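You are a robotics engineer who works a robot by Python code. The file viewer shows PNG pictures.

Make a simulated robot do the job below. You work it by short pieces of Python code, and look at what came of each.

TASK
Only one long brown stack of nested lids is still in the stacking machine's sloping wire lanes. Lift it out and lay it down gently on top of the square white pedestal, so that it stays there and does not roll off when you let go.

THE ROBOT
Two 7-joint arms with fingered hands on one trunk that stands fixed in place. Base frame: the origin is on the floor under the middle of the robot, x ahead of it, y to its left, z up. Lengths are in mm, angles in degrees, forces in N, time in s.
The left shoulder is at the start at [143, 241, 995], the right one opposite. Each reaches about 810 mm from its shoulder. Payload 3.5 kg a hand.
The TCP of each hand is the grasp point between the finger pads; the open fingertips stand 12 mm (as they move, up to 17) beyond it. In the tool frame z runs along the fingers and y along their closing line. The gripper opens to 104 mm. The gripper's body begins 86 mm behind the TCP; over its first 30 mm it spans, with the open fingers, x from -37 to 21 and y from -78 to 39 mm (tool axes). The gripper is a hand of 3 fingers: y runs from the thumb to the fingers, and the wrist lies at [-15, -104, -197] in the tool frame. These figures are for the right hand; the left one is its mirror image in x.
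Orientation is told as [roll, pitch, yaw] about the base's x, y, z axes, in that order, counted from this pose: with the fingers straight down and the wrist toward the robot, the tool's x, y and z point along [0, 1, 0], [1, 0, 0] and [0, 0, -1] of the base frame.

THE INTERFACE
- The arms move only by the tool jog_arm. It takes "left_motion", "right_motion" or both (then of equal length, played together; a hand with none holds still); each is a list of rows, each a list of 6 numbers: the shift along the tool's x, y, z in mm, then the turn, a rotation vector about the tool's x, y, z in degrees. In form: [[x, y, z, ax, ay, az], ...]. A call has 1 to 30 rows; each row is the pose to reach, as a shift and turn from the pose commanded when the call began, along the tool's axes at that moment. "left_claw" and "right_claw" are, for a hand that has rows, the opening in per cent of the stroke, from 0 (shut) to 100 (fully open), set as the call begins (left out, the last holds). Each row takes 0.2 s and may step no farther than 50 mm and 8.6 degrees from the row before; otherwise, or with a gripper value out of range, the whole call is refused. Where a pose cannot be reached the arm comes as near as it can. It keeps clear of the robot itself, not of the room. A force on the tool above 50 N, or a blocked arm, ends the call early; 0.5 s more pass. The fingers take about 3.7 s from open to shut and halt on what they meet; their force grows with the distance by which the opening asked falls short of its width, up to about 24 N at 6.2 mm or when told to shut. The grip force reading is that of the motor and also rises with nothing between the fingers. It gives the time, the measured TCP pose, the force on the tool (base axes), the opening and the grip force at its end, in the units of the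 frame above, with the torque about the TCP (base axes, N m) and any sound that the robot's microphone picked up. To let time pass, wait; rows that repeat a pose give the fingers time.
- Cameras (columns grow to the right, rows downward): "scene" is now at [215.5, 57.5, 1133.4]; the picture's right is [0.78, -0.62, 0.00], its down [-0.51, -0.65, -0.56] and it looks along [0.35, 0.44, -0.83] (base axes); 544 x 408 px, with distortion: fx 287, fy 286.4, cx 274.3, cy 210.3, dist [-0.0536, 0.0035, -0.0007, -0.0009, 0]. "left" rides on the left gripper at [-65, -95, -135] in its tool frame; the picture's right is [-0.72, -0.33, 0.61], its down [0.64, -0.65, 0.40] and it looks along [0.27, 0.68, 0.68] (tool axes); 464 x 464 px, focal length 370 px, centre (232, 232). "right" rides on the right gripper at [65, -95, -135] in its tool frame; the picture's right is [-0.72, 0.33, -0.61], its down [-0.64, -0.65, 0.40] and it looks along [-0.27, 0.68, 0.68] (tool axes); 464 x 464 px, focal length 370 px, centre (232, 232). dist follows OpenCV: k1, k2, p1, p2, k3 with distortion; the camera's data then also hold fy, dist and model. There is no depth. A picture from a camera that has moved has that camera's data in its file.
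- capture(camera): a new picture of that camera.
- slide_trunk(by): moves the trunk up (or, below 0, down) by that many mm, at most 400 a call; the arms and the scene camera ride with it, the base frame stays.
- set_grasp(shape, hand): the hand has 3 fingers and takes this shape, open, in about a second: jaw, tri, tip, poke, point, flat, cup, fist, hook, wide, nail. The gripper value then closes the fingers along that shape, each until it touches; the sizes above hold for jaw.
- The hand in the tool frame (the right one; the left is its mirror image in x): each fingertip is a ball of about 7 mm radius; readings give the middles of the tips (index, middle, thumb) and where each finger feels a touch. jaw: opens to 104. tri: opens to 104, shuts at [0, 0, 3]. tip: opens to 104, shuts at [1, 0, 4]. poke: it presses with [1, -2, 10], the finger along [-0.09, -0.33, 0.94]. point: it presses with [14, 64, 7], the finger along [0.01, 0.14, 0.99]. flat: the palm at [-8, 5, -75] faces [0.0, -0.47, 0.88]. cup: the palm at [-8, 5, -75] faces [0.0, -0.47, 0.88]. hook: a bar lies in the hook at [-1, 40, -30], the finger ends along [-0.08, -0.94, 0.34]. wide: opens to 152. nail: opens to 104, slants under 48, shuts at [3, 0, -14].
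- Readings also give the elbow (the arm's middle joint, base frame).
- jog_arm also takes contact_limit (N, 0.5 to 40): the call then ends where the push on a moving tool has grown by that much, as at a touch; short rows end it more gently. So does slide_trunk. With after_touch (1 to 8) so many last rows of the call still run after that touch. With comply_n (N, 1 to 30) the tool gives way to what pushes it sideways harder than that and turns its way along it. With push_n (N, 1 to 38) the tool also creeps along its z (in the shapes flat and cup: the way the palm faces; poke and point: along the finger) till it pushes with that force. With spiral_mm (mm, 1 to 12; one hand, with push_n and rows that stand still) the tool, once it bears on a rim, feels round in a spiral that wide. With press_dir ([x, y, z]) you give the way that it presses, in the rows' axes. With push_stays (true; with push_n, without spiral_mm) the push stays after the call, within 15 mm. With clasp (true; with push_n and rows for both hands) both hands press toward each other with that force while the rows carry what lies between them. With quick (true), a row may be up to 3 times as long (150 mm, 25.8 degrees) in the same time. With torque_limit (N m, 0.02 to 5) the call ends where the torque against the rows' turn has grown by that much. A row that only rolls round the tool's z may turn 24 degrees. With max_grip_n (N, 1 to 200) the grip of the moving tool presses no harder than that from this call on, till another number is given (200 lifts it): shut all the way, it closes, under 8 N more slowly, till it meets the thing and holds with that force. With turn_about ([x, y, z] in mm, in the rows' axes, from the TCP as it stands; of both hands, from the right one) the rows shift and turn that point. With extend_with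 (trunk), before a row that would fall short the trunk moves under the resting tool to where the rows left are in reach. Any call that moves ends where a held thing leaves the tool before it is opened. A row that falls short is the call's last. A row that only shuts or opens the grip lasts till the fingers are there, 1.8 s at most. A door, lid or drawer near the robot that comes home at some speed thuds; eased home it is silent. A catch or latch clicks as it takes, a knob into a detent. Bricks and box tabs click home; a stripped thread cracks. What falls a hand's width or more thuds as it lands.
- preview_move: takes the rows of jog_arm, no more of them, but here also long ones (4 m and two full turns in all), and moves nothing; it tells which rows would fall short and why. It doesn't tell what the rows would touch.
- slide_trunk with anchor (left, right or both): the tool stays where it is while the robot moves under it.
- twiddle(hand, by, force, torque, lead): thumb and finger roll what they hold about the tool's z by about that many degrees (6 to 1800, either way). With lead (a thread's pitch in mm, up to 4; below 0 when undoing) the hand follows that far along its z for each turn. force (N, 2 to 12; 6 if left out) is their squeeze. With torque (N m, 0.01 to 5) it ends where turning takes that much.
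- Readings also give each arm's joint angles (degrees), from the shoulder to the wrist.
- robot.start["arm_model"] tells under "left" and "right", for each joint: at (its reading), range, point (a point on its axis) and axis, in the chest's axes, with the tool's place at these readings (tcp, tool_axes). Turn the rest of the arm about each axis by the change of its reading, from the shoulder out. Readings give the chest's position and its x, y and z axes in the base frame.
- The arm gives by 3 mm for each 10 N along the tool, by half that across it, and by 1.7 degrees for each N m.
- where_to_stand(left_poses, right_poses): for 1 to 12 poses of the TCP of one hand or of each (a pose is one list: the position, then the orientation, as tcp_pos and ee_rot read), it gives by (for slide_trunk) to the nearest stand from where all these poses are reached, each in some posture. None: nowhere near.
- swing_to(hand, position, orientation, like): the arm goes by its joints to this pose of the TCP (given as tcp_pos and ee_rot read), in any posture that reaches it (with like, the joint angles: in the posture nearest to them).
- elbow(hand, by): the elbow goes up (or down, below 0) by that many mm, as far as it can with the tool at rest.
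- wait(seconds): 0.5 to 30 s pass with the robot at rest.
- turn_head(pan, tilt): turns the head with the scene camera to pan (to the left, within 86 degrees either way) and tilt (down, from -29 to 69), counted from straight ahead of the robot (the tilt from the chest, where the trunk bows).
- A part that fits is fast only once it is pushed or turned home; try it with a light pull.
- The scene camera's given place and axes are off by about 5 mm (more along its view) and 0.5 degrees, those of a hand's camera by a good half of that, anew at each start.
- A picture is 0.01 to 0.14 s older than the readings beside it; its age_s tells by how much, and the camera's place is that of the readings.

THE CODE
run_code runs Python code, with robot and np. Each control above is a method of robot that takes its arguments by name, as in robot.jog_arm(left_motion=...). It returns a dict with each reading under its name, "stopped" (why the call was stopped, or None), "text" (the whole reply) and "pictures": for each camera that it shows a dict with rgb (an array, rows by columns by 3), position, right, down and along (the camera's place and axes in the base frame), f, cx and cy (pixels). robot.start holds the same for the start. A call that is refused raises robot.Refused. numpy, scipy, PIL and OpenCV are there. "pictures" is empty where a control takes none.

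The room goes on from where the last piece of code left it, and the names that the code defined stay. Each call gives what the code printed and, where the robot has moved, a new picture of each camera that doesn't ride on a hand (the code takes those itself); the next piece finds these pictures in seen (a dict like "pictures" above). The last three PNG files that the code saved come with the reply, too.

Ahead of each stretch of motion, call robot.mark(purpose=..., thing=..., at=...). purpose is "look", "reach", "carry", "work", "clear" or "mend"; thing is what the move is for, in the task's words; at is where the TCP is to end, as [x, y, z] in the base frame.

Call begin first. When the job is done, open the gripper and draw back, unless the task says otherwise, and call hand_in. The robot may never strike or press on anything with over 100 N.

Request:
begin()

```text
The code runs in /workdir/runs/start0.
clock: 0.0
left_tcp_pos: [366.9, 432.7, 950.5]
left_ee_rot: [0.0, 0.0, 0.0]
left_ft_force: [-0.9, 0.5, 0.3]
left_torque: [0.0, -0.02, -0.01]
left_width: 103.6
left_grasp_force: 0.0
left_shape: jaw
left_fingertips: [[-5.9, 58.2, 2.7], [10.5, 59.1, 3.9], [-0.2, -59.1, 1.2]]
left_joint angles: [-25.5, 70.9, 95.9, 133.2, 97.0, -100.9, 24.7]
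left_elbow: [91.5, 534.6, 947.7]
right_tcp_pos: [442.4, 52.6, 915.8]
right_ee_rot: [0.0, 0.0, 0.0]
right_ft_force: [0.5, 0.6, -0.5]
right_torque: [0.0, -0.02, 0.01]
right_width: 103.6
right_grasp_force: 0.1
right_shape: jaw
right_fingertips: [[5.6, 57.1, 3.0], [-11.0, 59.1, 3.6], [-0.8, -58.1, 2.1]]
right_joint angles: [130.0, 2.8, -81.0, 115.3, -102.5, 104.4, -70.5]
right_elbow: [427.3, -226.3, 1103.0]
trunk travel left (down, up): [-96.0, 658.0]
chest position: [124.3, 0.2, 1000.2]
chest axes: [[0.9385, 0.0, -0.3454], [0.0, 1.0, 0.0], [0.3454, 0.0, 0.9385]]
head pan, tilt: [51.6, 55.7]
at 0 s; pictures: scene
```

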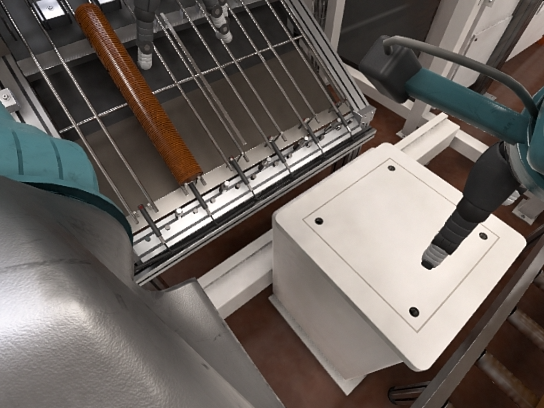

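```python
import numpy as np, cv2
from PIL import Image
print(robot.start.keys())
print(robot.start['arm_model'])
P={}
for c in ['scene','left','right']:
    r=robot.capture(camera=c)
    p=r['pictures'][c]; P[c]=p
    print(c,{k:v for k,v in p.items() if k!='rgb'})
    im=Image.fromarray(p['rgb']); im=im.resize((im.width*2,im.height*2),Image.LANCZOS); im.save(f'{c}0.png')
```

```text
dict_keys(['stopped', 'text', 'clock', 'left_tcp_pos', 'left_ee_rot', 'left_ft_force', 'left_torque', 'left_width', 'left_grasp_force', 'left_shape', 'left_fingertips', 'left_joint angles', 'left_elbow', 'right_tcp_pos', 'right_ee_rot', 'right_ft_force', 'right_torque', 'right_width', 'right_grasp_force', 'right_shape', 'right_fingertips', 'right_joint angles', 'right_elbow', 'trunk travel left (down, up)', 'chest position', 'chest axes', 'head pan, tilt', 'pictures', 'arm_model'])
{'left': {'at': [-25.55, 70.9, 95.87, 133.23, 97.01, -100.88, 24.65], 'range': [[-66.0, 170.0], [-23.0, 147.0], [-147.0, 147.0], [2.0, 144.0], [-164.0, 164.0], [-115.0, 115.0], [-172.0, 172.0]], 'point': [[20.0, 173.5, 0.0], [20.0, 240.5, 0.0], [7.2, 326.0, -26.7], [-13.6, 534.9, -63.4], [18.6, 524.5, 23.9], [80.1, 446.9, 185.2], [126.3, 446.9, 155.5]], 'axis': [[0.0, -1.0, 0.0], [0.9022, 0.0, -0.4313], [0.1411, -0.9449, 0.2953], [0.9392, 0.0335, -0.3418], [-0.3248, 0.41, -0.8523], [-0.2254, -0.9087, -0.3513], [-0.8407, -0.0007, 0.5415]], 'slides': [False, False, False, False, False, False, False], 'tcp': [246.2, 432.0, 36.2], 'tool_axes': [[-0.0005, 1.0, 0.0007], [0.9384, 0.0002, 0.3455], [0.3455, 0.0008, -0.9384]]}, 'right': {'at': [129.96, 2.84, -81.01, 115.31, -102.53, 104.38, -70.49], 'range': [[-66.0, 170.0], [-23.0, 147.0], [-147.0, 147.0], [2.0, 144.0], [-164.0, 164.0], [-115.0, 115.0], [-172.0, 172.0]],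 'point': [[20.0, -173.5, 0.0], [20.0, -240.5, 0.0], [89.3, -245.0, 58.0], [249.1, -227.1, 197.8], [234.0, -135.0, 204.1], [161.3, 37.9, 178.0], [207.6, 37.9, 148.3]], 'axis': [[0.0, -1.0, 0.0], [0.6422, 0.0, -0.7665], [0.7656, -0.0496, 0.6414], [-0.6403, -0.156, 0.7521], [-0.3839, 0.9131, -0.1375], [-0.5105, -0.334, -0.7924], [0.8406, 0.0, -0.5416]], 'slides': [False, False, False, False, False, False, False], 'tcp': [327.5, 53.0, 29.0], 'tool_axes': [[0.0, 1.0, 0.0], [0.9385, 0.0, 0.3454], [0.3454, 0.0, -0.9385]]}}
scene {'position': array([ 215.5,   57.5, 1133.4]), 'right': array([ 0.7839, -0.6209,  0.    ]), 'down': array([-0.513 , -0.6477, -0.5633]), 'along': array([ 0.3497,  0.4415, -0.8263]), 'f': 287.0, 'cx': 274.3, 'cy': 210.3, 'fy': 286.4, 'dist': array([-0.0536,  0.0035, -0.0007, -0.0009,  0.    ]), 'model': 'radial', 'age_s': 0.023}
left {'position': array([ 272.1,  368.8, 1085. ]), 'right': array([-0.326 , -0.7186, -0.6142]), 'down': array([-0.6529,  0.641 , -0.4035]), 'along': array([ 0.6837,  0.2694, -0.6781]), 'f': 369.9, 'cx': 232.0, 'cy': 232.0, 'age_s': 0.035}
right {'position': array([ 347.7,  117.1, 1048.8]), 'right': array([ 0.3261, -0.7197,  0.6129]), 'down': array([-0.6525, -0.6405, -0.405 ]), 'along': array([ 0.684 , -0.2679, -0.6784]), 'f': 369.9, 'cx': 232.0, 'cy': 232.0, 'age_s': 0.014}
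at 0 s; pictures: scene0.png, left0.png, right0.png
```

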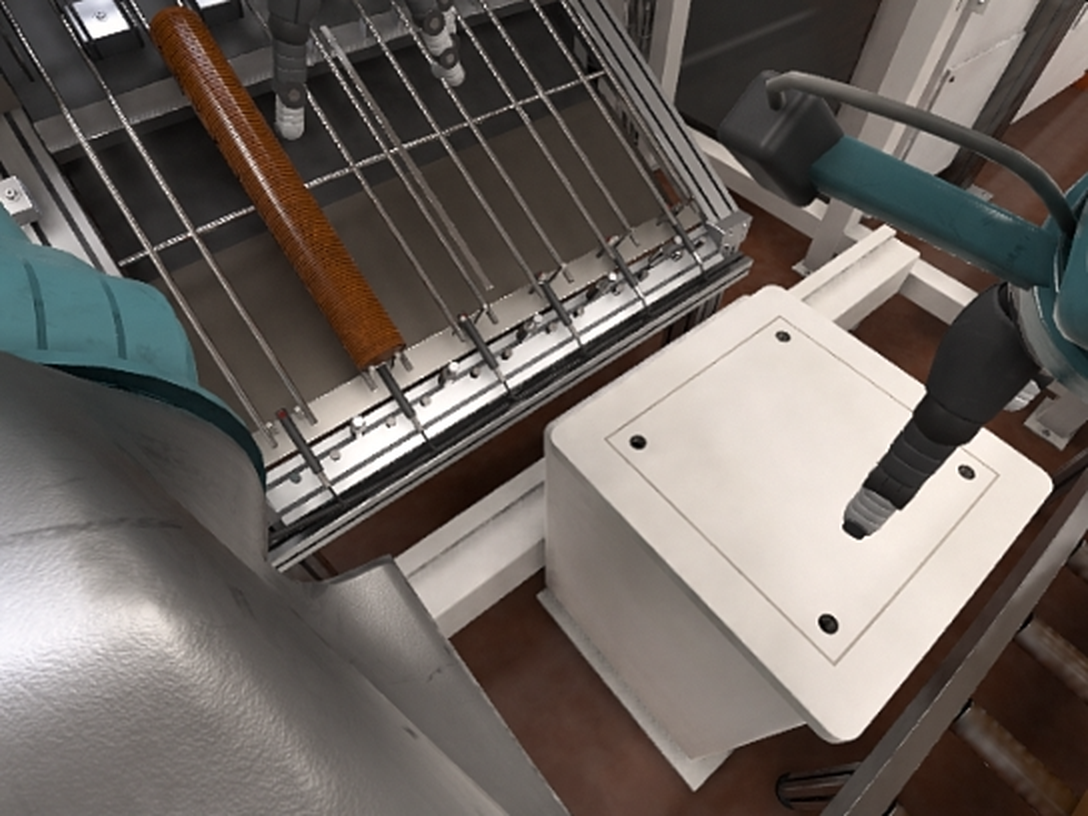

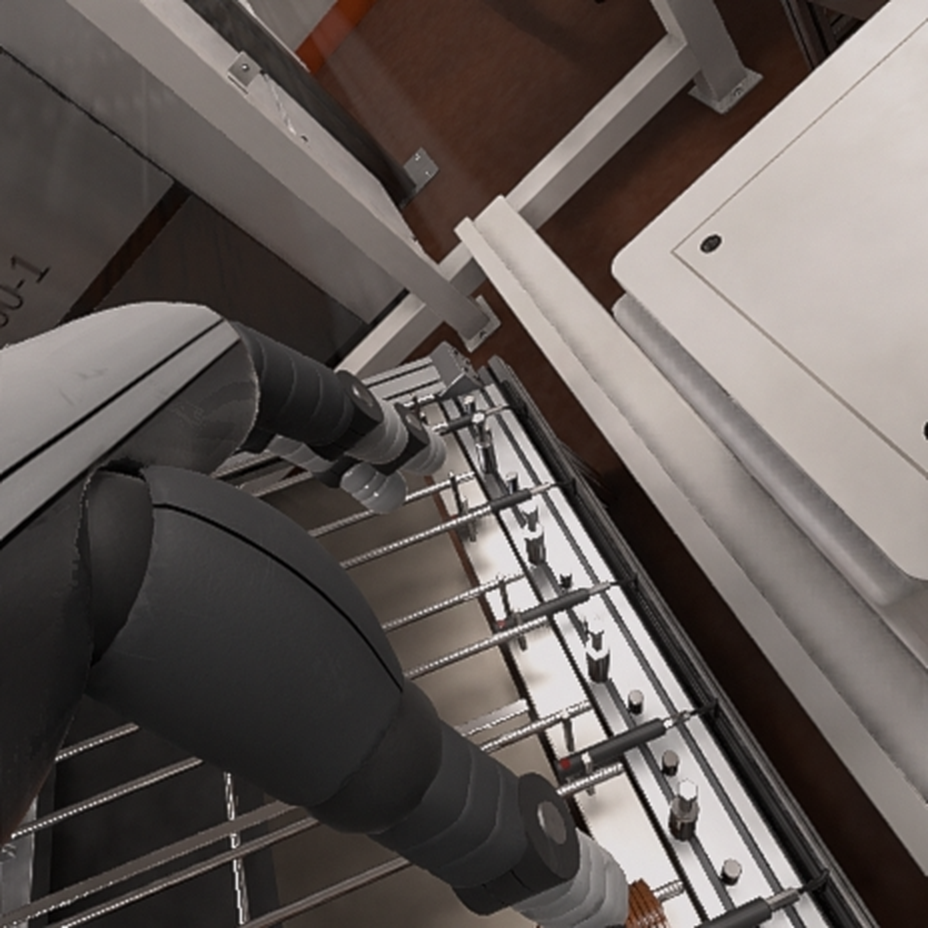

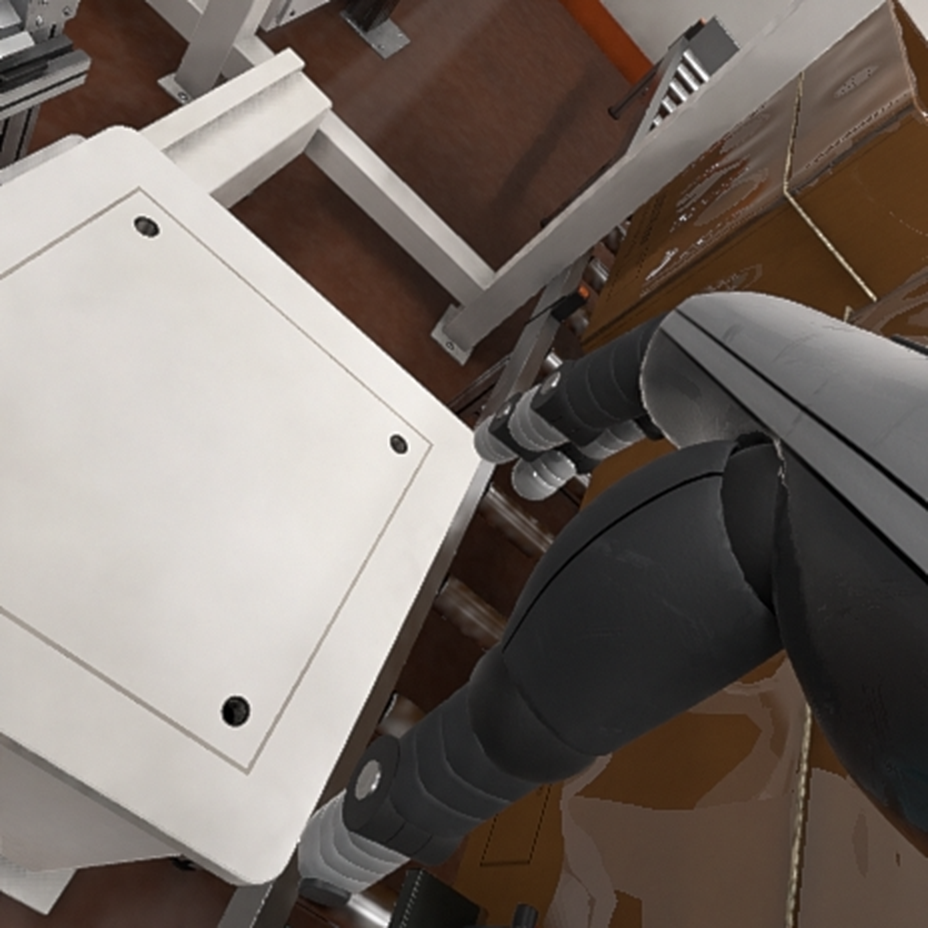

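```python
def ray(p,u,v):
    if 'dist' in p:
        K=np.array([[p['f'],0,p['cx']],[0,p['fy'],p['cy']],[0,0,1.]])
        x,y=cv2.undistortPoints(np.array([[[u,v]]],float),K,np.array(p['dist'],float))[0,0]
    else:
        x=(u-p['cx'])/p['f']; y=(v-p['cy'])/p['f']
    d=x*np.array(p['right'])+y*np.array(p['down'])+np.array(p['along'])
    return np.array(p['position'],float),d/np.linalg.norm(d)
def proj(p,X):
    X=np.atleast_2d(X).astype(float)-p['position']
    c=np.stack([X@p['right'],X@p['down'],X@p['along']],1)
    K=np.array([[p['f'],0,p['cx']],[0,p.get('fy',p['f']),p['cy']],[0,0,1.]])
    return cv2.projectPoints(c,np.zeros(3),np.zeros(3),K,np.array(p.get('dist',np.zeros(5)),float))[0][:,0]
def tri(rs):
    A=np.zeros((3,3));b=np.zeros(3)
    for o,d in rs:
        M=np.eye(3)-np.outer(d,d);A+=M;b+=M@o
    X=np.linalg.solve(A,b)
    return X,[np.linalg.norm(np.cross(X-o,d)) for o,d in rs]
def r2(c,u,v,s=2): return ray(P[c] if isinstance(c,str) else c,(u+.5)/s-.5,(v+.5)/s-.5)
def onz(r,z): o,d=r; return o+d*(z-o[2])/d[2]
np.set_printoptions(precision=1,suppress=True)
print('A',tri([r2('scene',783,336),r2('right',146,227),r2('left',710,243)]))
print('C',tri([r2('scene',965,472),r2('right',398,443)]))
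print('D',tri([r2('scene',827,623),r2('right',235,711)]))
def crop(p,box,s,name):
    im=Image.fromarray(p['rgb']).crop(box); im=im.resize((im.width*s,im.height*s),Image.BICUBIC); im.save(name)
crop(P['scene'],(120,120,320,270),6,'a.png')
crop(P['left'],(220,260,440,464),5,'b.png')
crop(P['scene'],(40,0,240,150),6,'c.png')
```

```text
A (array([775.4, 263. , 584.9]), [np.float64(5.9805744678674175), np.float64(5.087254928056575), np.float64(2.296550814356307)])
C (array([754.5,   6.2, 606.8]), [np.float64(4.435681368082033), np.float64(4.4356813680820855)])
D (array([512.3,   1.8, 587.5]), [np.float64(4.346649661150896), np.float64(4.346649661150887)])
at 0 s; pictures: a.png, b.png, c.png
```

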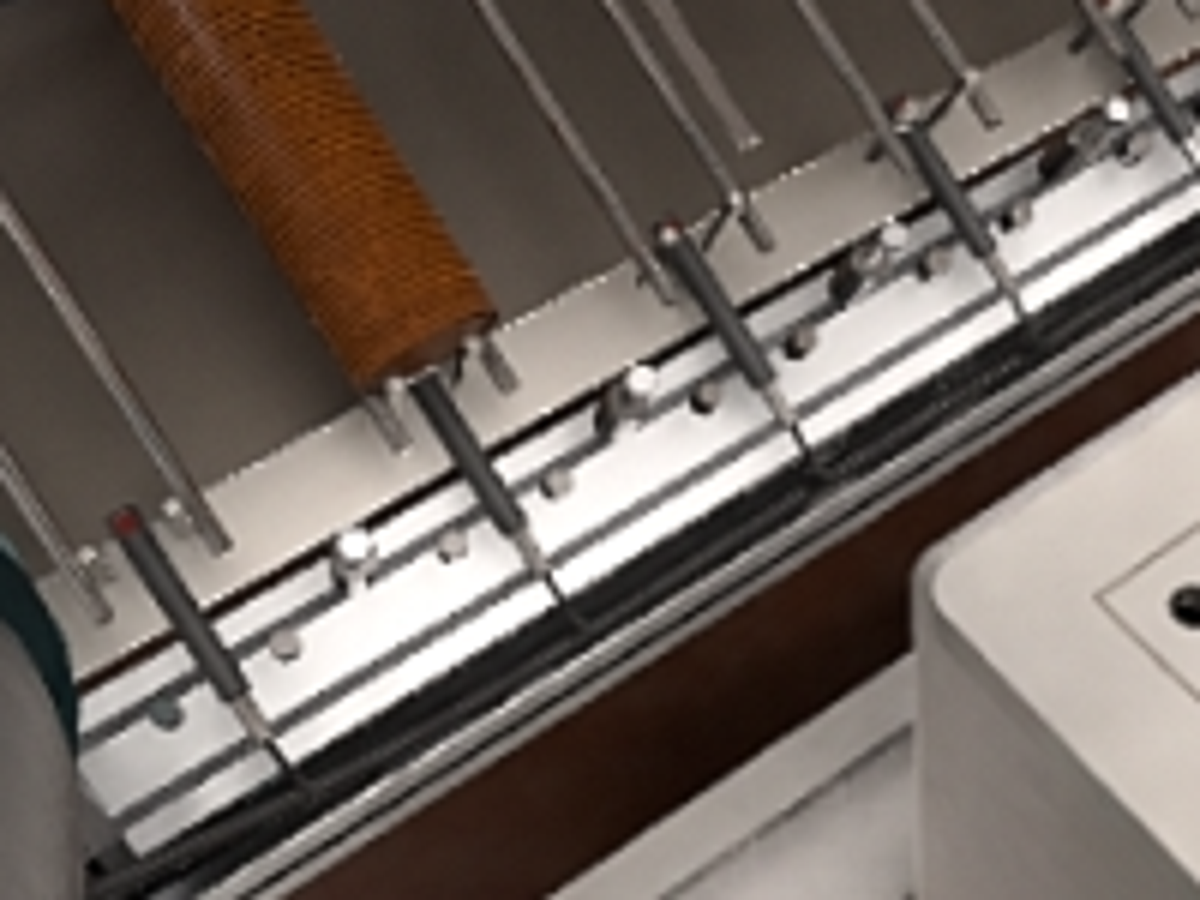

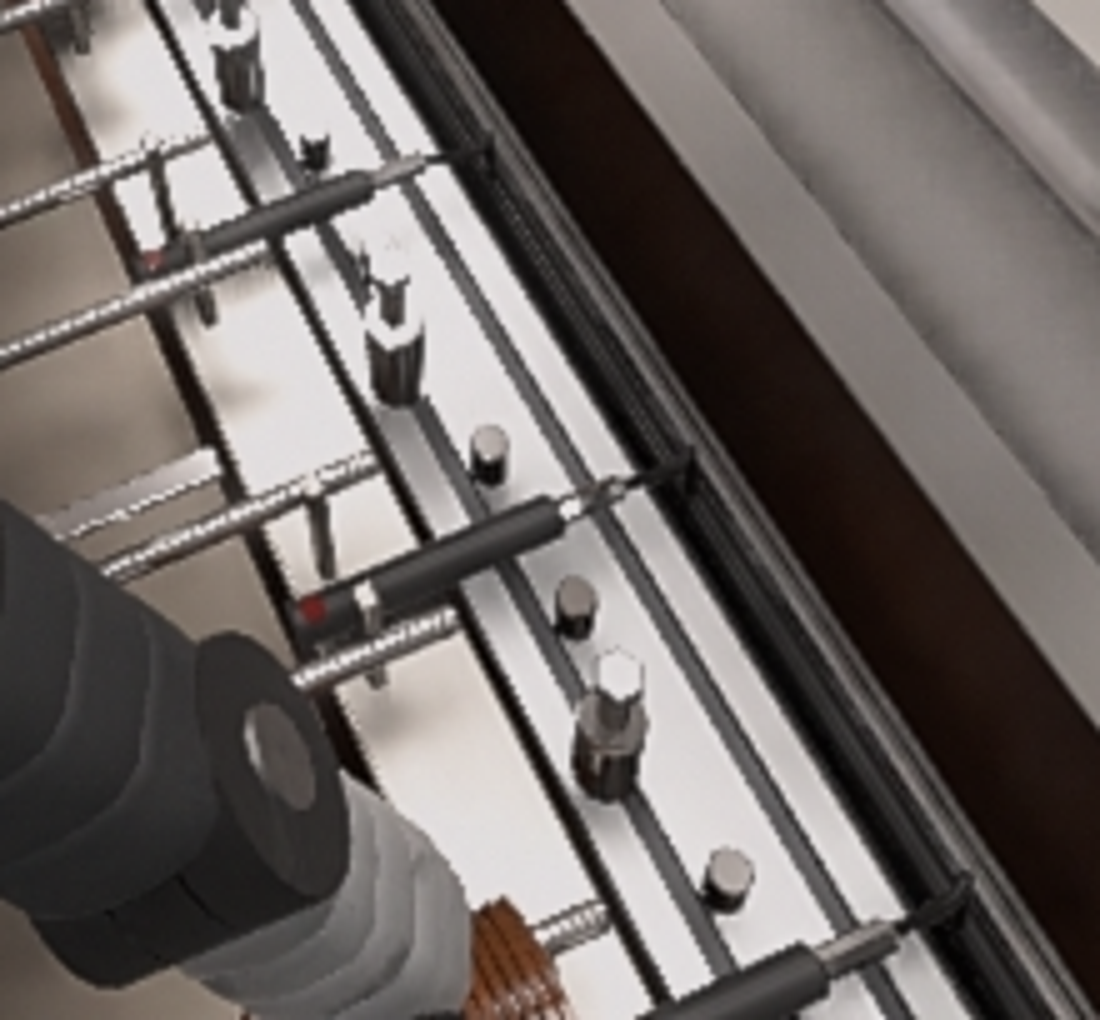

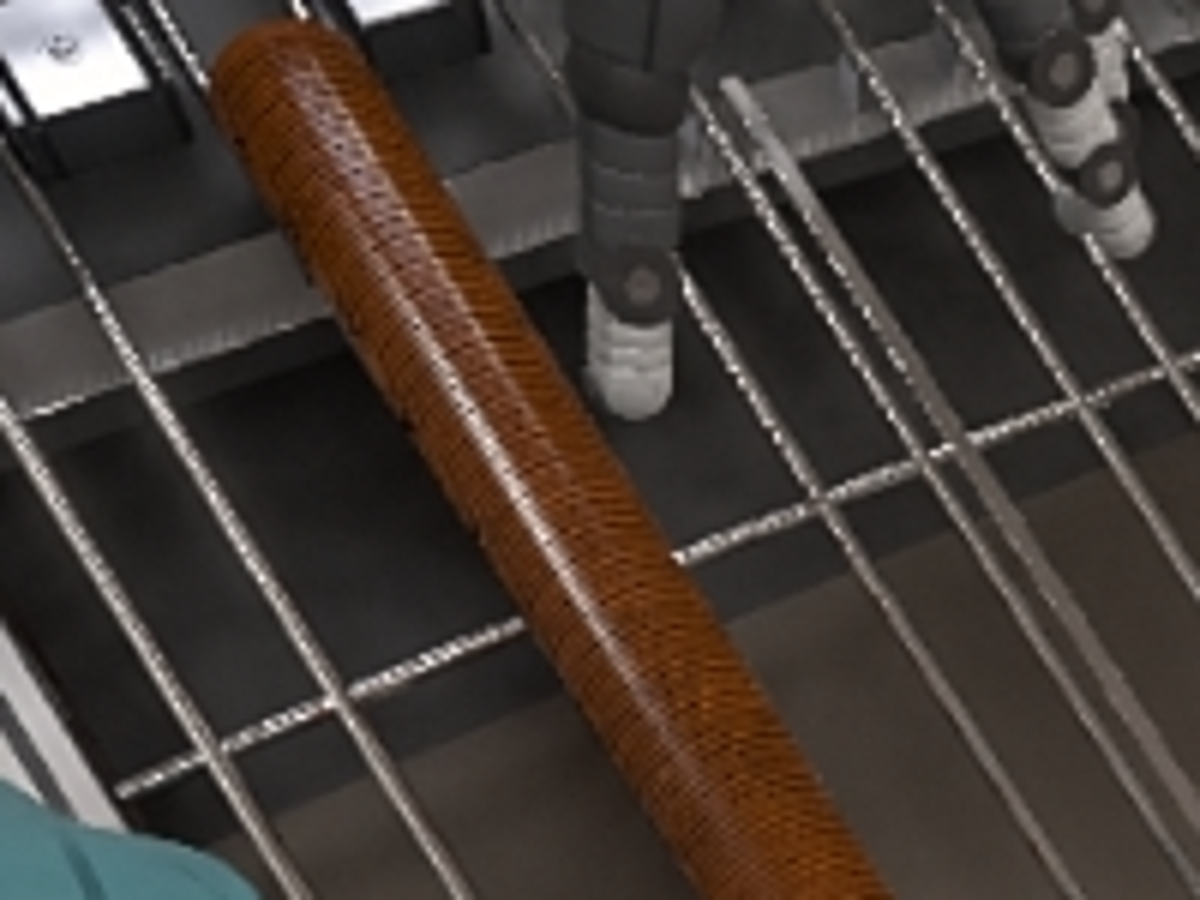

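```python
def rc(c,off,s,u,v): return ray(P[c] if isinstance(c,str) else c,off[0]+(u+.5)/s-.5,off[1]+(v+.5)/s-.5)
ra=lambda u,v: rc('scene',(120,120),6,u,v)
rb=lambda u,v: rc('left',(220,260),5,u,v)
rcc=lambda u,v: rc('scene',(40,0),6,u,v)
for n,a,b in [('hex',(640,381),(620,675)),('b1',(556,480),(729,869)),('b2',(705,393),(575,594)),('b3',(800,338),(490,441)),('led3',(668,228),(313,608)),('w2r',(510,388),(607,912)),('w3r',(768,248),(375,462)),('sens2',(515,530),(820,970)),('sens3',(765,385),(558,513)),('flat',(750,145),(215,462)),('w4r',(993,124),(213,140)),('stackcorner',(497,318),(503,898))]:
    X,e=tri([ra(*a),rb(*b)]);print(n,X,np.array(e))
# wire direction
def pl(r1,r2_): n=np.cross(r1[1],r2_[1]); return n/np.linalg.norm(n)
N=[pl(rcc(5,150),ra(225,548)),pl(rcc(3,410),ra(105,620)),pl(rcc(685,280),ra(668,298)),pl(rcc(700,100),ra(768,248)),pl(rcc(830,10),ra(905,165)),pl(rcc(940,10),ra(993,124))]
u,s,vt=np.linalg.svd(np.array(N));print(s*1000,vt[-1]*100)
N+= [pl(r2('left',20,925),rb(375,462)),pl(r2('left',250,925),rb(455,620)),pl(r2('left',15,835),rb(268,250))]
u,s,vt=np.linalg.svd(np.array(N));print(s*1000,vt[-1]*100, np.array(N)@vt[-1]*1000)
```

```text
hex [438.1 557.9 496.9] [2.5 2.5]
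b1 [391.1 577.4 435.8] [3.1 3.1]
b2 [482.6 576.7 437.7] [4.3 4.3]
b3 [543.1 575.9 439.1] [4.2 4.2]
led3 [513.7 649.8 481.2] [3.9 3.9]
w2r [388.9 600.2 488.1] [2.2 2.2]
w3r [544.  603.1 483.4] [2.5 2.5]
sens2 [359.8 571.1 425.5] [1.8 1.8]
sens3 [514.9 571.8 423.7] [3.1 3.1]
flat [567.  648.3 509.2] [2.8 2.8]
w4r [694.1 601.8 485.4] [2.3 2.3]
stackcorner [398.3 614.8 520.1] [2.9 2.9]
[2394.8  514.8    5.6] [  0.  -85.9 -51.2]
[2945.2  570.4   24.6] [ -0.2 -85.6 -51.7] [  3.5   1.7  -0.8   2.    3.8   7.3 -21.4  -3.1   7.4]
at 0 s; pictures: none, as the robot has not moved
```

```python
L=pl(rcc(210,90),ra(358,392)); R=pl(rcc(358,45),ra(497,318))
print(L,R, np.degrees(np.arccos(L@R)), np.cross(L,R)/np.linalg.norm(np.cross(L,R))*100)
def onx(r,x): o,d=r; return o+d*(x-o[0])/d[0]
for x in (355,360,365,370):
    lo=onx(ra(428,356),x); hi=onx(rcc(284,68),x)
    d=(hi-lo)/np.linalg.norm(hi-lo)
    dist=np.linalg.norm(np.cross(lo-P['scene']['position'],d))
    print(x,lo,hi,np.linalg.norm(hi-lo),2*dist*np.sin(np.arccos(L@R)/2))
robot.mark(purpose='look',thing='brown stack of lids in the wire lanes',at=[366.9,432.7,950.5])
r=robot.turn_head(pan=68,tilt=30)
print(r['text'])
p=robot.capture(camera='scene')['pictures']['scene'];P['s1']=p
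print({k:v for k,v in p.items() if k!='rgb'})
crop(p,(0,0,544,408),2,'a.png')
```

```text
[-1.   0.1 -0.1] [-1.   0.1 -0.2] 5.093728341915327 [ -1.4 -88.1 -47.3]
355 [355.  603.1 532.4] [ 355.  1053.9  824.9] 537.3594518958791 72.26871635256725
360 [360.  622.6 510.9] [ 360.  1089.6  813.9] 556.6196473043335 74.85899292434385
365 [365.  642.2 489.4] [ 365.  1125.3  802.8] 575.8798427127878 77.44926949612048
370 [370.  661.8 467.8] [ 370.  1161.   791.8] 595.1400381212424 80.03954606789706
clock: 1.3
left_tcp_pos: [366.9, 432.7, 950.5]
left_ee_rot: [0.0, 0.0, 0.0]
left_ft_force: [0.8, -0.1, -0.1]
left_torque: [0.02, -0.01, 0.0]
left_width: 103.6
left_grasp_force: 0.1
left_shape: jaw
left_fingertips: [[-5.9, 58.2, 2.7], [10.5, 59.1, 3.9], [-0.2, -59.1, 1.2]]
left_joint angles: [-25.5, 70.9, 95.9, 133.2, 97.0, -100.9, 24.6]
left_elbow: [91.5, 534.6, 947.7]
right_tcp_pos: [442.4, 52.6, 915.8]
right_ee_rot: [0.0, 0.0, 0.0]
right_ft_force: [-0.8, -0.2, 0.1]
right_torque: [0.03, 0.0, 0.04]
right_width: 103.6
right_grasp_force: 0.0
right_shape: jaw
right_fingertips: [[5.6, 57.1, 3.0], [-11.0, 59.1, 3.6], [-0.8, -58.1, 2.1]]
right_joint angles: [130.0, 2.8, -81.0, 115.3, -102.5, 104.4, -70.5]
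right_elbow: [427.3, -226.3, 1103.0]
trunk travel left (down, up): [-96.0, 658.0]
chest position: [124.3, 0.2, 1000.2]
chest axes: [[0.9385, 0.0, -0.3454], [0.0, 1.0, 0.0], [0.3454, 0.0, 0.9385]]
head pan, tilt: [68.0, 30.0]
{'position': array([ 205. ,   86.7, 1171.5]), 'right': array([ 0.9, -0.4,  0. ]), 'down': array([-0.2, -0.5, -0.9]), 'along': array([ 0.3,  0.8, -0.5]), 'f': 287.0, 'cx': 274.3, 'cy': 210.3, 'fy': 286.4, 'dist': array([-0.1,  0. , -0. , -0. ,  0. ]), 'model': 'radial', 'age_s': 0.018}
at 1 s; pictures: scene, a.png
```

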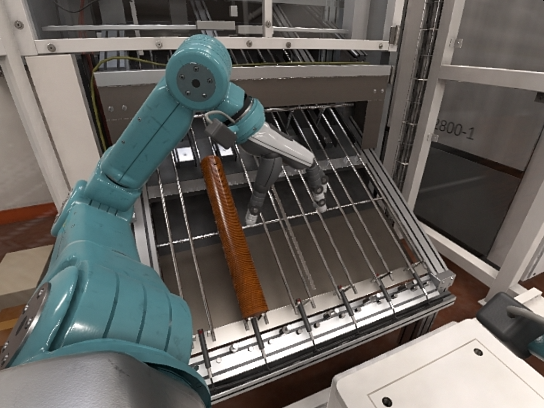

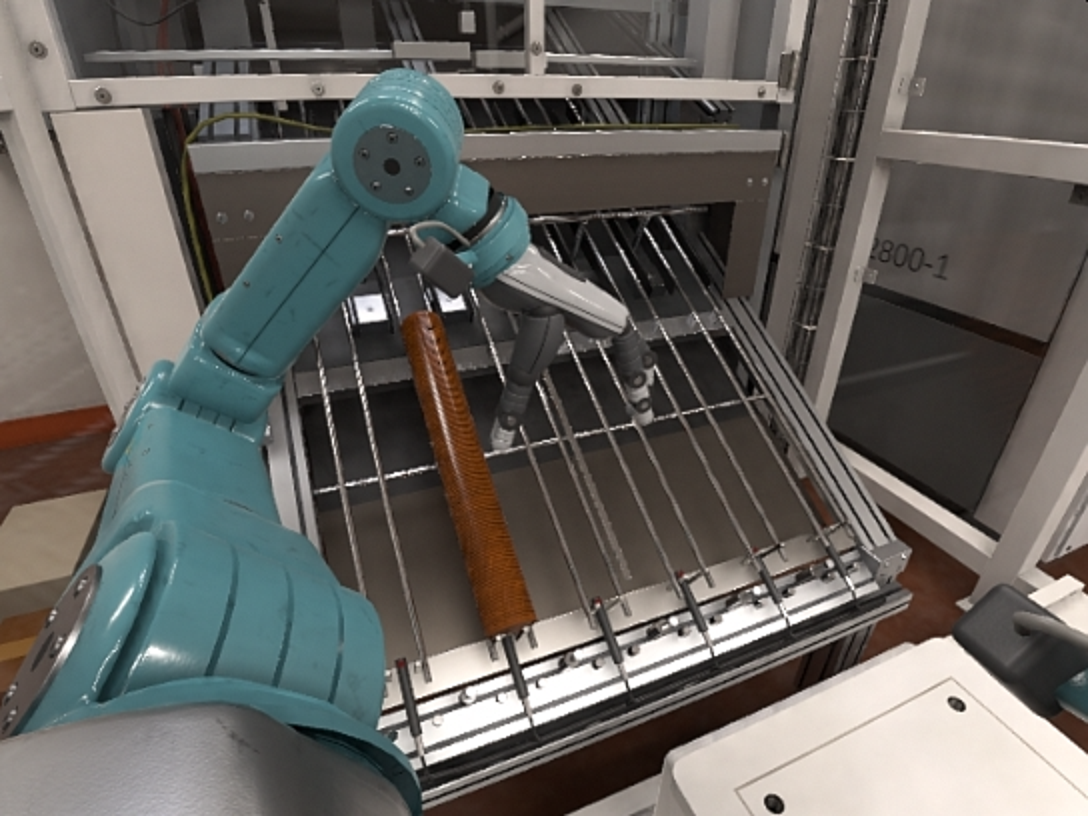

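```python
from scipy.spatial.transform import Rotation as Ro, Slerp
R0=np.array([[0,1,0],[1,0,0],[0,0,-1.]]).T
def Rm(rpy): return Ro.from_euler('xyz',rpy,degrees=True).as_matrix()@R0
def rows_for(p0,Rz,poses):
    return [list(map(float,np.r_[Rz.T@(np.array(p)-p0),Ro.from_matrix(Rz.T@R).as_rotvec(degrees=True)])) for p,R in poses]
p0=np.array(r['left_tcp_pos']);Rs=Rm(r['left_ee_rot'])
G=np.array([358,855,657.]);n=np.array([0,-np.sin(np.radians(31)),np.cos(np.radians(31))])
for yaw in (0,-30,-45,-60,-90):
    print(yaw,robot.where_to_stand(left_poses=[[*G,31,0,0],[*(G+130*n),31,0,0],[635,135,622,0,0,yaw],[635,135,750,0,0,yaw]])['text'])
    print(robot.preview_move(left_motion=rows_for(p0,Rs,[(G+130*n,Rm([31,0,0])),(G,Rm([31,0,0])),(G+130*n,Rm([31,0,0])),([500,450,780],Rm([5,0,yaw/2])),([635,135,720],Rm([0,0,yaw])),([635,135,622],Rm([0,0,yaw]))]))['text'])
def lcam(p,R):
    c=P['left'];Rt=Rs.T
    return dict(position=p+R@(Rt@(c['position']-p0)),right=R@Rt@c['right'],down=R@Rt@c['down'],along=R@Rt@c['along'],f=c['f'],cx=232,cy=232)
lo=np.array([358,615,520.]);hi=np.array([358,1080,810.])
for t in np.linspace(0,1,6):
    c=lcam(p0+(G+130*n-p0)*t,Rm([31*t,0,0]))
    print(t,proj(c,[lo,(3*lo+hi)/4,(lo+hi)/2,hi]).round().tolist())
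crop(P['s1'],(180,260,380,408),6,'a.png')
crop(P['s1'],(160,130,360,280),6,'b.png')
crop(P['right'],(0,50,260,464),3,'c.png')
```

```text
0 by: None
every row is in reach
left fingertips at the last pose, as now bent (base frame): [[694.0, 129.0, 619.0], [695.0, 146.0, 618.0], [577.0, 135.0, 620.0]]
-30 by: None
left hand would fall short: row 6 (row 6: joint 1, 2 at its end (1 is at the shoulder); short by 22.0 mm and 0.0 degrees; another posture of the arm reaches the last pose; with extend_with the robot looks for a place from which the rows are in reach)
left fingertips at the last pose, as now bent (base frame): [[683.0, 100.0, 619.0], [693.0, 115.0, 618.0], [585.0, 164.0, 620.0]]
-45 by: None
every row is in reach
left fingertips at the last pose, as now bent (base frame): [[673.0, 89.0, 619.0], [686.0, 101.0, 618.0], [594.0, 176.0, 620.0]]
-60 by: None
every row is in reach
left fingertips at the last pose, as now bent (base frame): [[660.0, 81.0, 619.0], [675.0, 89.0, 618.0], [607.0, 186.0, 620.0]]
-90 by: None
left hand would fall short: row 5, 6 (row 5: joint 1, 2 at its end (1 is at the shoulder); short by 11.0 mm and 1.0 degrees; another posture of the arm reaches the last pose; with extend_with the robot looks for a place from which the rows are in reach)
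left fingertips at the last pose, as now bent (base frame): [[630.0, 77.0, 619.0], [647.0, 76.0, 618.0], [636.0, 194.0, 620.0]]
0.0 [[335.0, 472.0], [243.0, 515.0], [143.0, 561.0], [-81.0, 665.0]]
0.2 [[398.0, 428.0], [299.0, 476.0], [196.0, 526.0], [-19.0, 630.0]]
0.4 [[466.0, 377.0], [354.0, 434.0], [243.0, 490.0], [29.0, 599.0]]
0.6000000000000001 [[544.0, 309.0], [409.0, 383.0], [285.0, 451.0], [64.0, 572.0]]
0.8 [[644.0, 212.0], [469.0, 317.0], [321.0, 406.0], [87.0, 546.0]]
1.0 [[799.0, 42.0], [538.0, 220.0], [350.0, 349.0], [96.0, 522.0]]
at 1 s; pictures: scene, a.png, b.png, c.png
```

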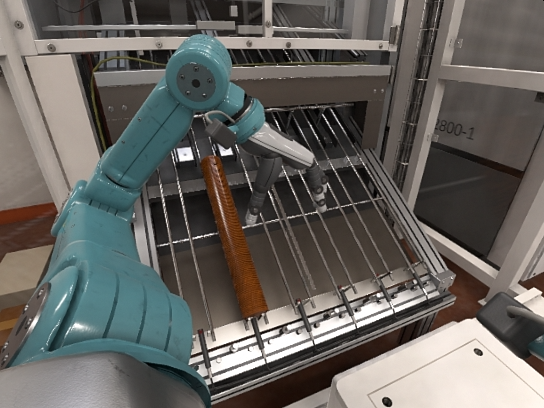

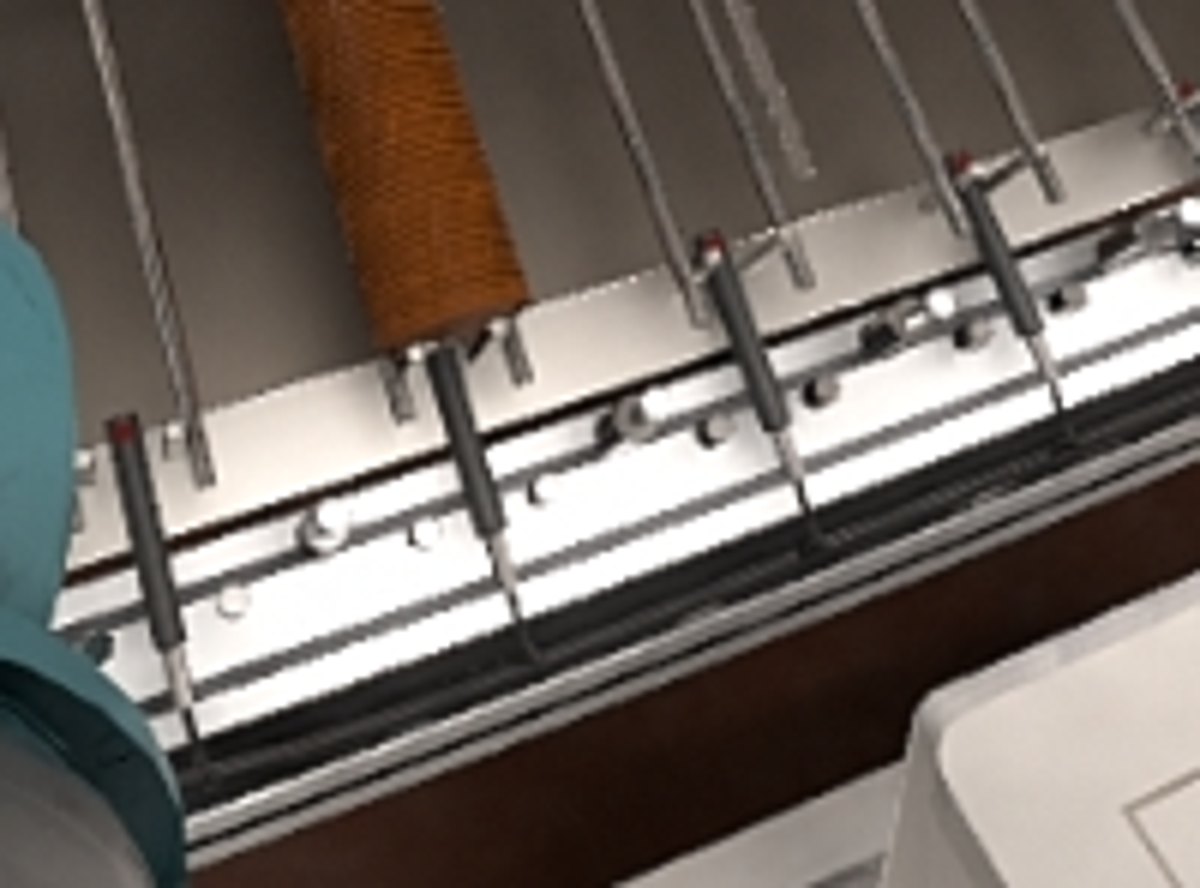

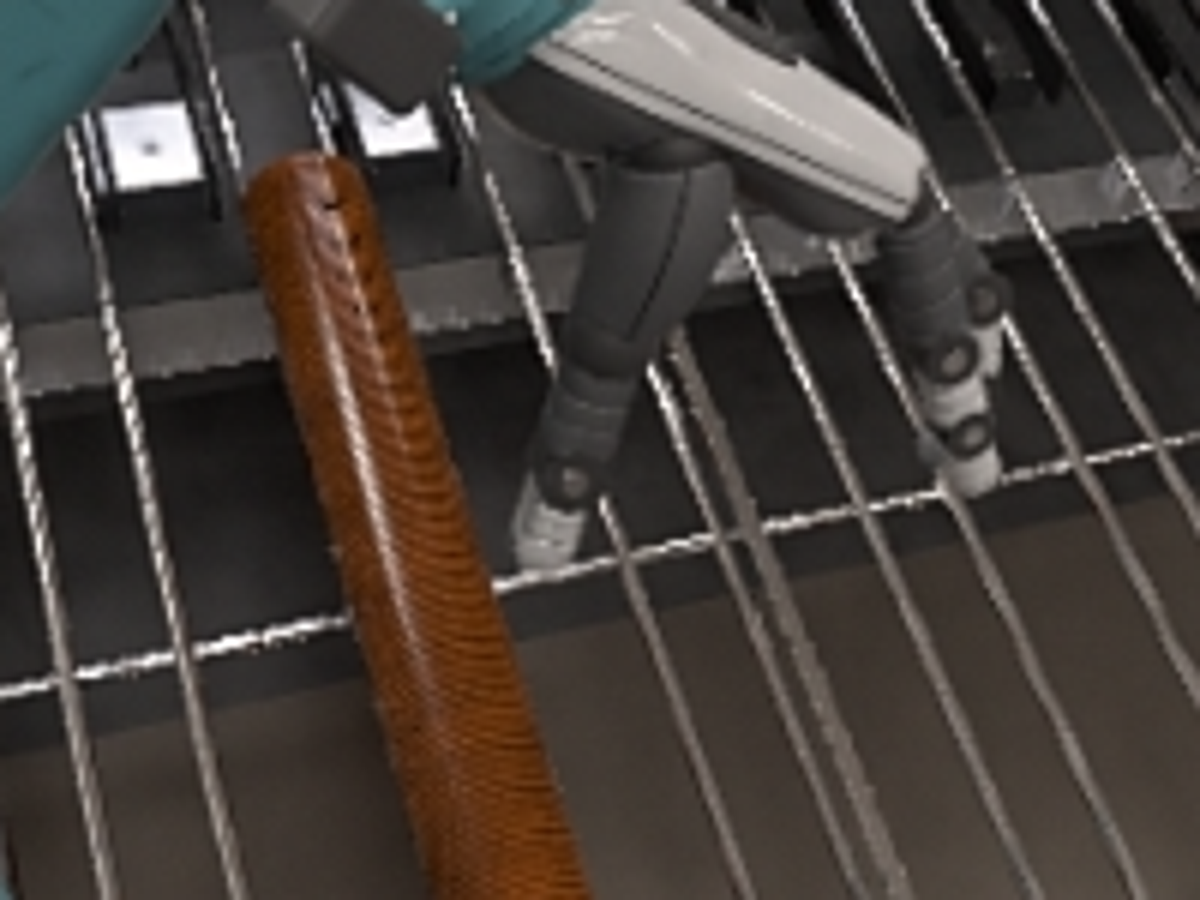

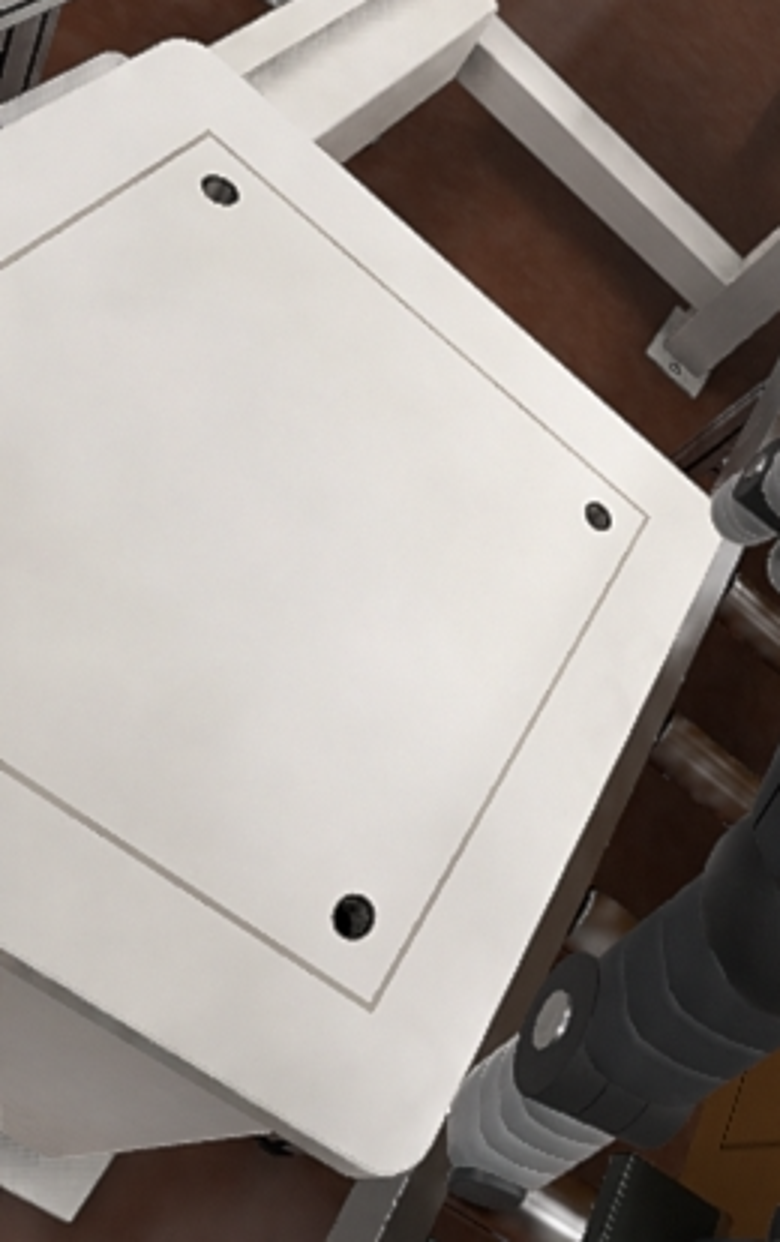

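```python
for ps in ([*G,31,0,0],[*(G+130*n),31,0,0],[635,135,622,0,0,0],[635,135,622,0,0,-45],[635,135,622,0,0,-60],[635,135,622,0,0,-90],[635,135,750,0,0,-45],[620,160,622,0,0,-45]):
    print(np.array(ps),robot.where_to_stand(left_poses=[list(map(float,ps))])['text'])
AM=robot.start['arm_model']['left']
def fk(q,rd,AM=AM):
    C=np.array(rd['chest axes']).T;c=np.array(rd['chest position'])
    R=np.eye(3);t=np.zeros(3);pts=[]
    for i in range(7):
        a=np.array(AM['axis'][i]);a/=np.linalg.norm(a);p=np.array(AM['point'][i])
        pts.append(c+C@(R@p+t))
        Ri=Ro.from_rotvec(a*np.radians(q[i]-AM['at'][i])).as_matrix()
        t=t+R@(p-Ri@p);R=R@Ri
    return c+C@(R@np.array(AM['tcp'])+t),C@R@np.array(AM['tool_axes']).T,np.array(pts)
print(fk(r['left_joint angles'],r))
sh=np.array([143,241,1007.])
for p,o in [(G,[31,0,0]),([635,135,622],[0,0,0]),([635,135,622],[0,0,-45]),([635,135,622],[0,0,-90])]:
    w=np.array(p)+Rm(o)@[15,-104,-197];print(w,np.linalg.norm(w-sh))
pp=np.array(AM['point']);print(np.linalg.norm(pp[3]-pp[1]),np.linalg.norm(pp[5]-pp[3]))
```

```text
[358. 855. 657.  31.   0.   0.] by: None
[358.  788.  768.4  31.    0.    0. ] by: 0.0
[635 135 622   0   0   0] by: 0.0
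[635 135 622   0   0 -45] by: 0.0
[635 135 622   0   0 -60] by: 0.0
[635 135 622   0   0 -90] by: 0.0
[635 135 750   0   0 -45] by: 0.0
[620 160 622   0   0 -45] by: 0.0
(array([367.9, 432.4, 949.5]), array([[-0.,  1.,  0.],
       [ 1.,  0.,  0.],
       [ 0.,  0., -1.]]), array([[ 143.1,  173.7,  993.3],
       [ 143.1,  240.7,  993.3],
       [ 121.9,  326.2,  972.6],
       [  89.7,  535.1,  945.4],
       [ 149.9,  524.7, 1016.3],
       [ 263.2,  447.2, 1146.6],
       [ 296.4,  447.3, 1102.8]]))
[254.  766.4 833.6] 564.2985027408945
[531. 150. 819.] 440.6461165152826
[572.1 219.1 819. ] 468.9568494595561
[650. 239. 819.] 540.7374594015103
303.0179532634989 279.86720065059427
at 1 s; pictures: scene
```

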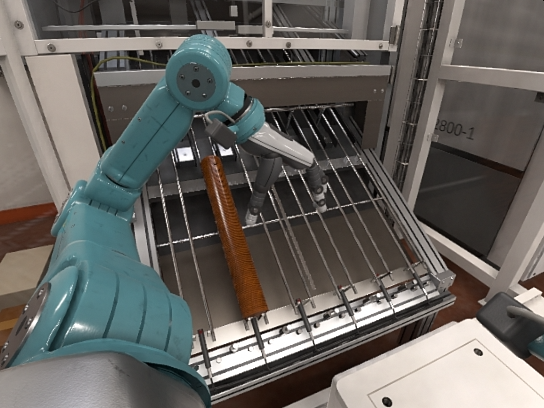

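```python
from scipy.optimize import least_squares
rng=np.array(AM['range'])
def ik(p,R,q0,rd,w=0.02):
    def f(q):
        a,b,_=fk(q,rd)
        return np.r_[a-p,5*Ro.from_matrix(b@R.T).as_rotvec(degrees=True),w*(q-q0)]
    s=least_squares(f,np.clip(q0,rng[:,0]+.01,rng[:,1]-.01),bounds=(rng[:,0],rng[:,1]));return s.x,np.linalg.norm(s.fun[:6])
def interp(pa,Ra,pb,Rb,k):
    sl=Slerp([0,1],Ro.from_matrix([Ra,Rb]))
    return [(np.array(pa)+(np.array(pb)-np.array(pa))*t,sl(t).as_matrix()) for t in np.arange(1,k+1)/k]
W=[(p0,Rs),(G+130*n,Rm([31,0,0])),(G,Rm([31,0,0])),(G+130*n,Rm([31,0,0])),([500,450,780],Rm([5,0,-25])),([635,135,720],Rm([0,0,-50])),([635,135,622],Rm([0,0,-50]))]
q=np.array(r['left_joint angles'])
for a,b in zip(W[:-1],W[1:]):
    for i,(p,R) in enumerate(interp(*a,*b,6)):
        q,e=ik(p,R,q,r)
        if i%2: print(p,q,round(e,1),fk(q,r)[2][3])
for dy in (-30,-15,0,15,30):
  for ro in (25,31,36):
    g=G+dy*np.array([0,.857,.515])
    print(dy,ro,robot.where_to_stand(left_poses=[[*g,ro,0,0]])['text'],robot.preview_move(left_motion=rows_for(p0,Rs,[(g+130*n,Rm([ro,0,0])),(g,Rm([ro,0,0]))]))['text'].split('\n')[0])
```

```text
[363.9 551.1 889.8] [-29.6  59.1  89.2 123.4  81.4 -92.4  -4. ] 0.0 [ 43.8 514.3 908.9]
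[361.  669.6 829.1] [-31.3  55.2  80.4 107.2  71.1 -76.1 -26.9] 0.0 [ 29.7 504.7 896.9]
[358.  788.  768.4] [-27.5  58.8  68.6  82.5  69.6 -55.8 -48.3] 0.0 [ 51.2 512.5 895.7]
[358.  810.4 731.3] [-23.4  60.4  61.   72.9  73.5 -49.5 -55.3] 0.0 [ 65.2 515.3 891.6]
[358.  832.7 694.1] [-15.4  62.5  51.3  60.7  79.5 -44.5 -65.2] 0.0 [ 88.3 518.7 885.8]
[358. 855. 657.] [  1.9  64.   38.9  43.4  85.3 -42.7 -80.7] 0.0 [128.  519.8 876.3]
[358.  832.7 694.1] [-12.4  61.4  51.9  60.7  76.8 -46.3 -65.8] 0.0 [ 90.9 516.4 878.9]
[358.  810.4 731.3] [-18.9  59.1  60.9  72.9  70.6 -52.2 -56.4] 0.0 [ 69.7 512.4 881. ]
[358.  788.  768.4] [-22.4  57.7  67.8  82.5  67.  -58.7 -49.7] 0.0 [ 57.1 509.8 883.8]
[405.3 675.4 772.3] [-23.6  57.9  64.5  99.4  70.3 -67.1 -36.7] 0.0 [ 56.4 510.1 884.9]
[452.7 562.7 776.1] [-22.2  64.   56.8 109.9  76.2 -68.7 -23.7] 0.0 [ 80.1 522.4 901. ]
[500. 450. 780.] [-21.   78.1  45.3 114.4  85.1 -59.6 -11.3] 0.0 [130.3 540.1 948.1]
[545. 345. 760.] [-32.  102.   40.6 115.4  86.6 -39.2   2.2] 0.0 [ 220.3  531.9 1025.5]
[590. 240. 740.] [-44.7 124.7  46.2 108.2  89.  -28.    9.5] 0.0 [ 322.3  477.  1055.1]
[635. 135. 720.] [-56.7 143.6  55.9  92.4 100.  -26.7   0.7] 0.0 [ 396.9  400.6 1035.8]
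[635.  135.  687.3] [-60.4 145.   54.5  90.3  97.8 -23.2   1.2] 0.0 [ 402.7  394.7 1019.3]
[635.  135.  654.7] [-64.4 146.5  53.5  87.5  96.2 -19.9   1.2] 0.0 [ 407.9  387.8 1001.2]
[635. 135. 622.] [-66.  147.   49.9  87.2  92.8 -14.6   4. ] 11.6 [408.7 386.5 992.4]
-30 25 by: None every row is in reach
-30 31 by: 0.0 every row is in reach
-30 36 by: 0.0 every row is in reach
-15 25 by: None every row is in reach
-15 31 by: 0.0 every row is in reach
-15 36 by: 0.0 every row is in reach
0 25 by: None every row is in reach
0 31 by: None every row is in reach
0 36 by: 0.0 every row is in reach
15 25 by: None left hand would fall short: row 2 (row 2: the arm is stretched; short by 6.0 mm and 0.0 degrees; the last pose is in reach with the trunk moved by -50.0 mm; with extend_with the robot looks for a place from which the rows are in reach)
15 31 by: None every row is in reach
15 36 by: None every row is in reach
30 25 by: None left hand would fall short: row 2 (row 2: the arm is stretched; short by 19.0 mm and 0.0 degrees; the last pose is in reach with the trunk moved by -50.0 mm; with extend_with the robot looks for a place from which the rows are in reach)
30 31 by: None every row is in reach
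30 36 by: None every row is in reach
at 1 s; pictures: scene
```

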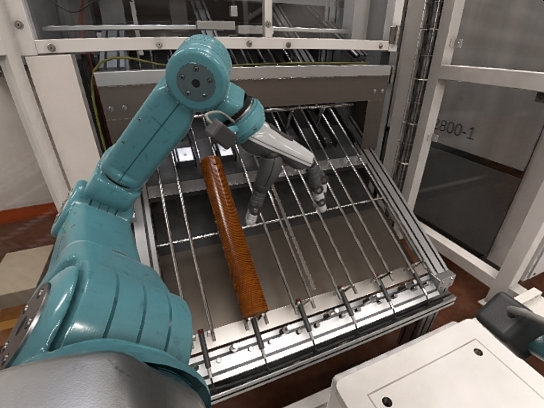

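```python
def ease(k,a=0.3):
    t=(np.arange(k)+.5)/k
    v=np.minimum(1,np.minimum(t,1-t)/a); v=np.sin(v*np.pi/2)
    return np.cumsum(v)/v.sum()
def line(pa,Ra,pb,Rb,k):
    sl=Slerp([0,1],Ro.from_matrix([Ra,Rb]))
    return [(np.array(pa)+(np.array(pb)-np.array(pa))*t,sl(min(t,1)).as_matrix()) for t in ease(k)]
cmd=[p0.copy(),Rs.copy()]
def show(r):
    for k in ['stopped','clock','left_tcp_pos','left_ee_rot','left_ft_force','left_torque','left_width','left_grasp_force','left_fingertips','left_joint angles','left_elbow','chest position','right_tcp_pos']: print(k,r.get(k))
    for k in r:
        if k not in robot.start: print(k,r[k])
def go(poses,**kw):
    global r
    r=robot.jog_arm(left_motion=rows_for(cmd[0],cmd[1],poses),**kw)
    if r['stopped'] is None: cmd[0],cmd[1]=np.array(poses[-1][0],float),poses[-1][1]
    else: cmd[0],cmd[1]=np.array(r['left_tcp_pos']),Rm(r['left_ee_rot'])
    show(r);return r
def snap(c,name,f=None,s=2):
    p=robot.capture(camera=c)['pictures'][c];P[name]=p
    if f: crop(p,(0,0,p['rgb'].shape[1],p['rgb'].shape[0]),s,f)
    return p
pre=np.array([358,848,665.])+140*n
robot.mark(purpose='reach',thing='brown stack of lids',at=pre.tolist())
go(line(cmd[0],cmd[1],pre,Rm([31,0,0]),13))
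snap('left','l1','a.png');snap('scene','s2','b.png');
```

```text
stopped None
clock 4.3
left_tcp_pos [358.0, 773.7, 784.4]
left_ee_rot [31.0, 0.2, -0.1]
left_ft_force [-0.6, 0.1, -0.7]
left_torque [0.01, -0.01, -0.03]
left_width 103.6
left_grasp_force 0.0
left_fingertips [[-5.9, 58.2, 2.7], [10.5, 59.1, 3.9], [-0.2, -59.1, 1.2]]
left_joint angles [-27.4, 57.8, 71.0, 86.9, 67.5, -59.5, -45.8]
left_elbow [44.3, 508.1, 897.0]
chest position [124.4, 0.2, 1000.1]
right_tcp_pos [442.4, 52.6, 915.8]
left joints allow a turn about the tool's z of [140.0, -240.0]
at 4 s; pictures: scene, a.png, b.png
```

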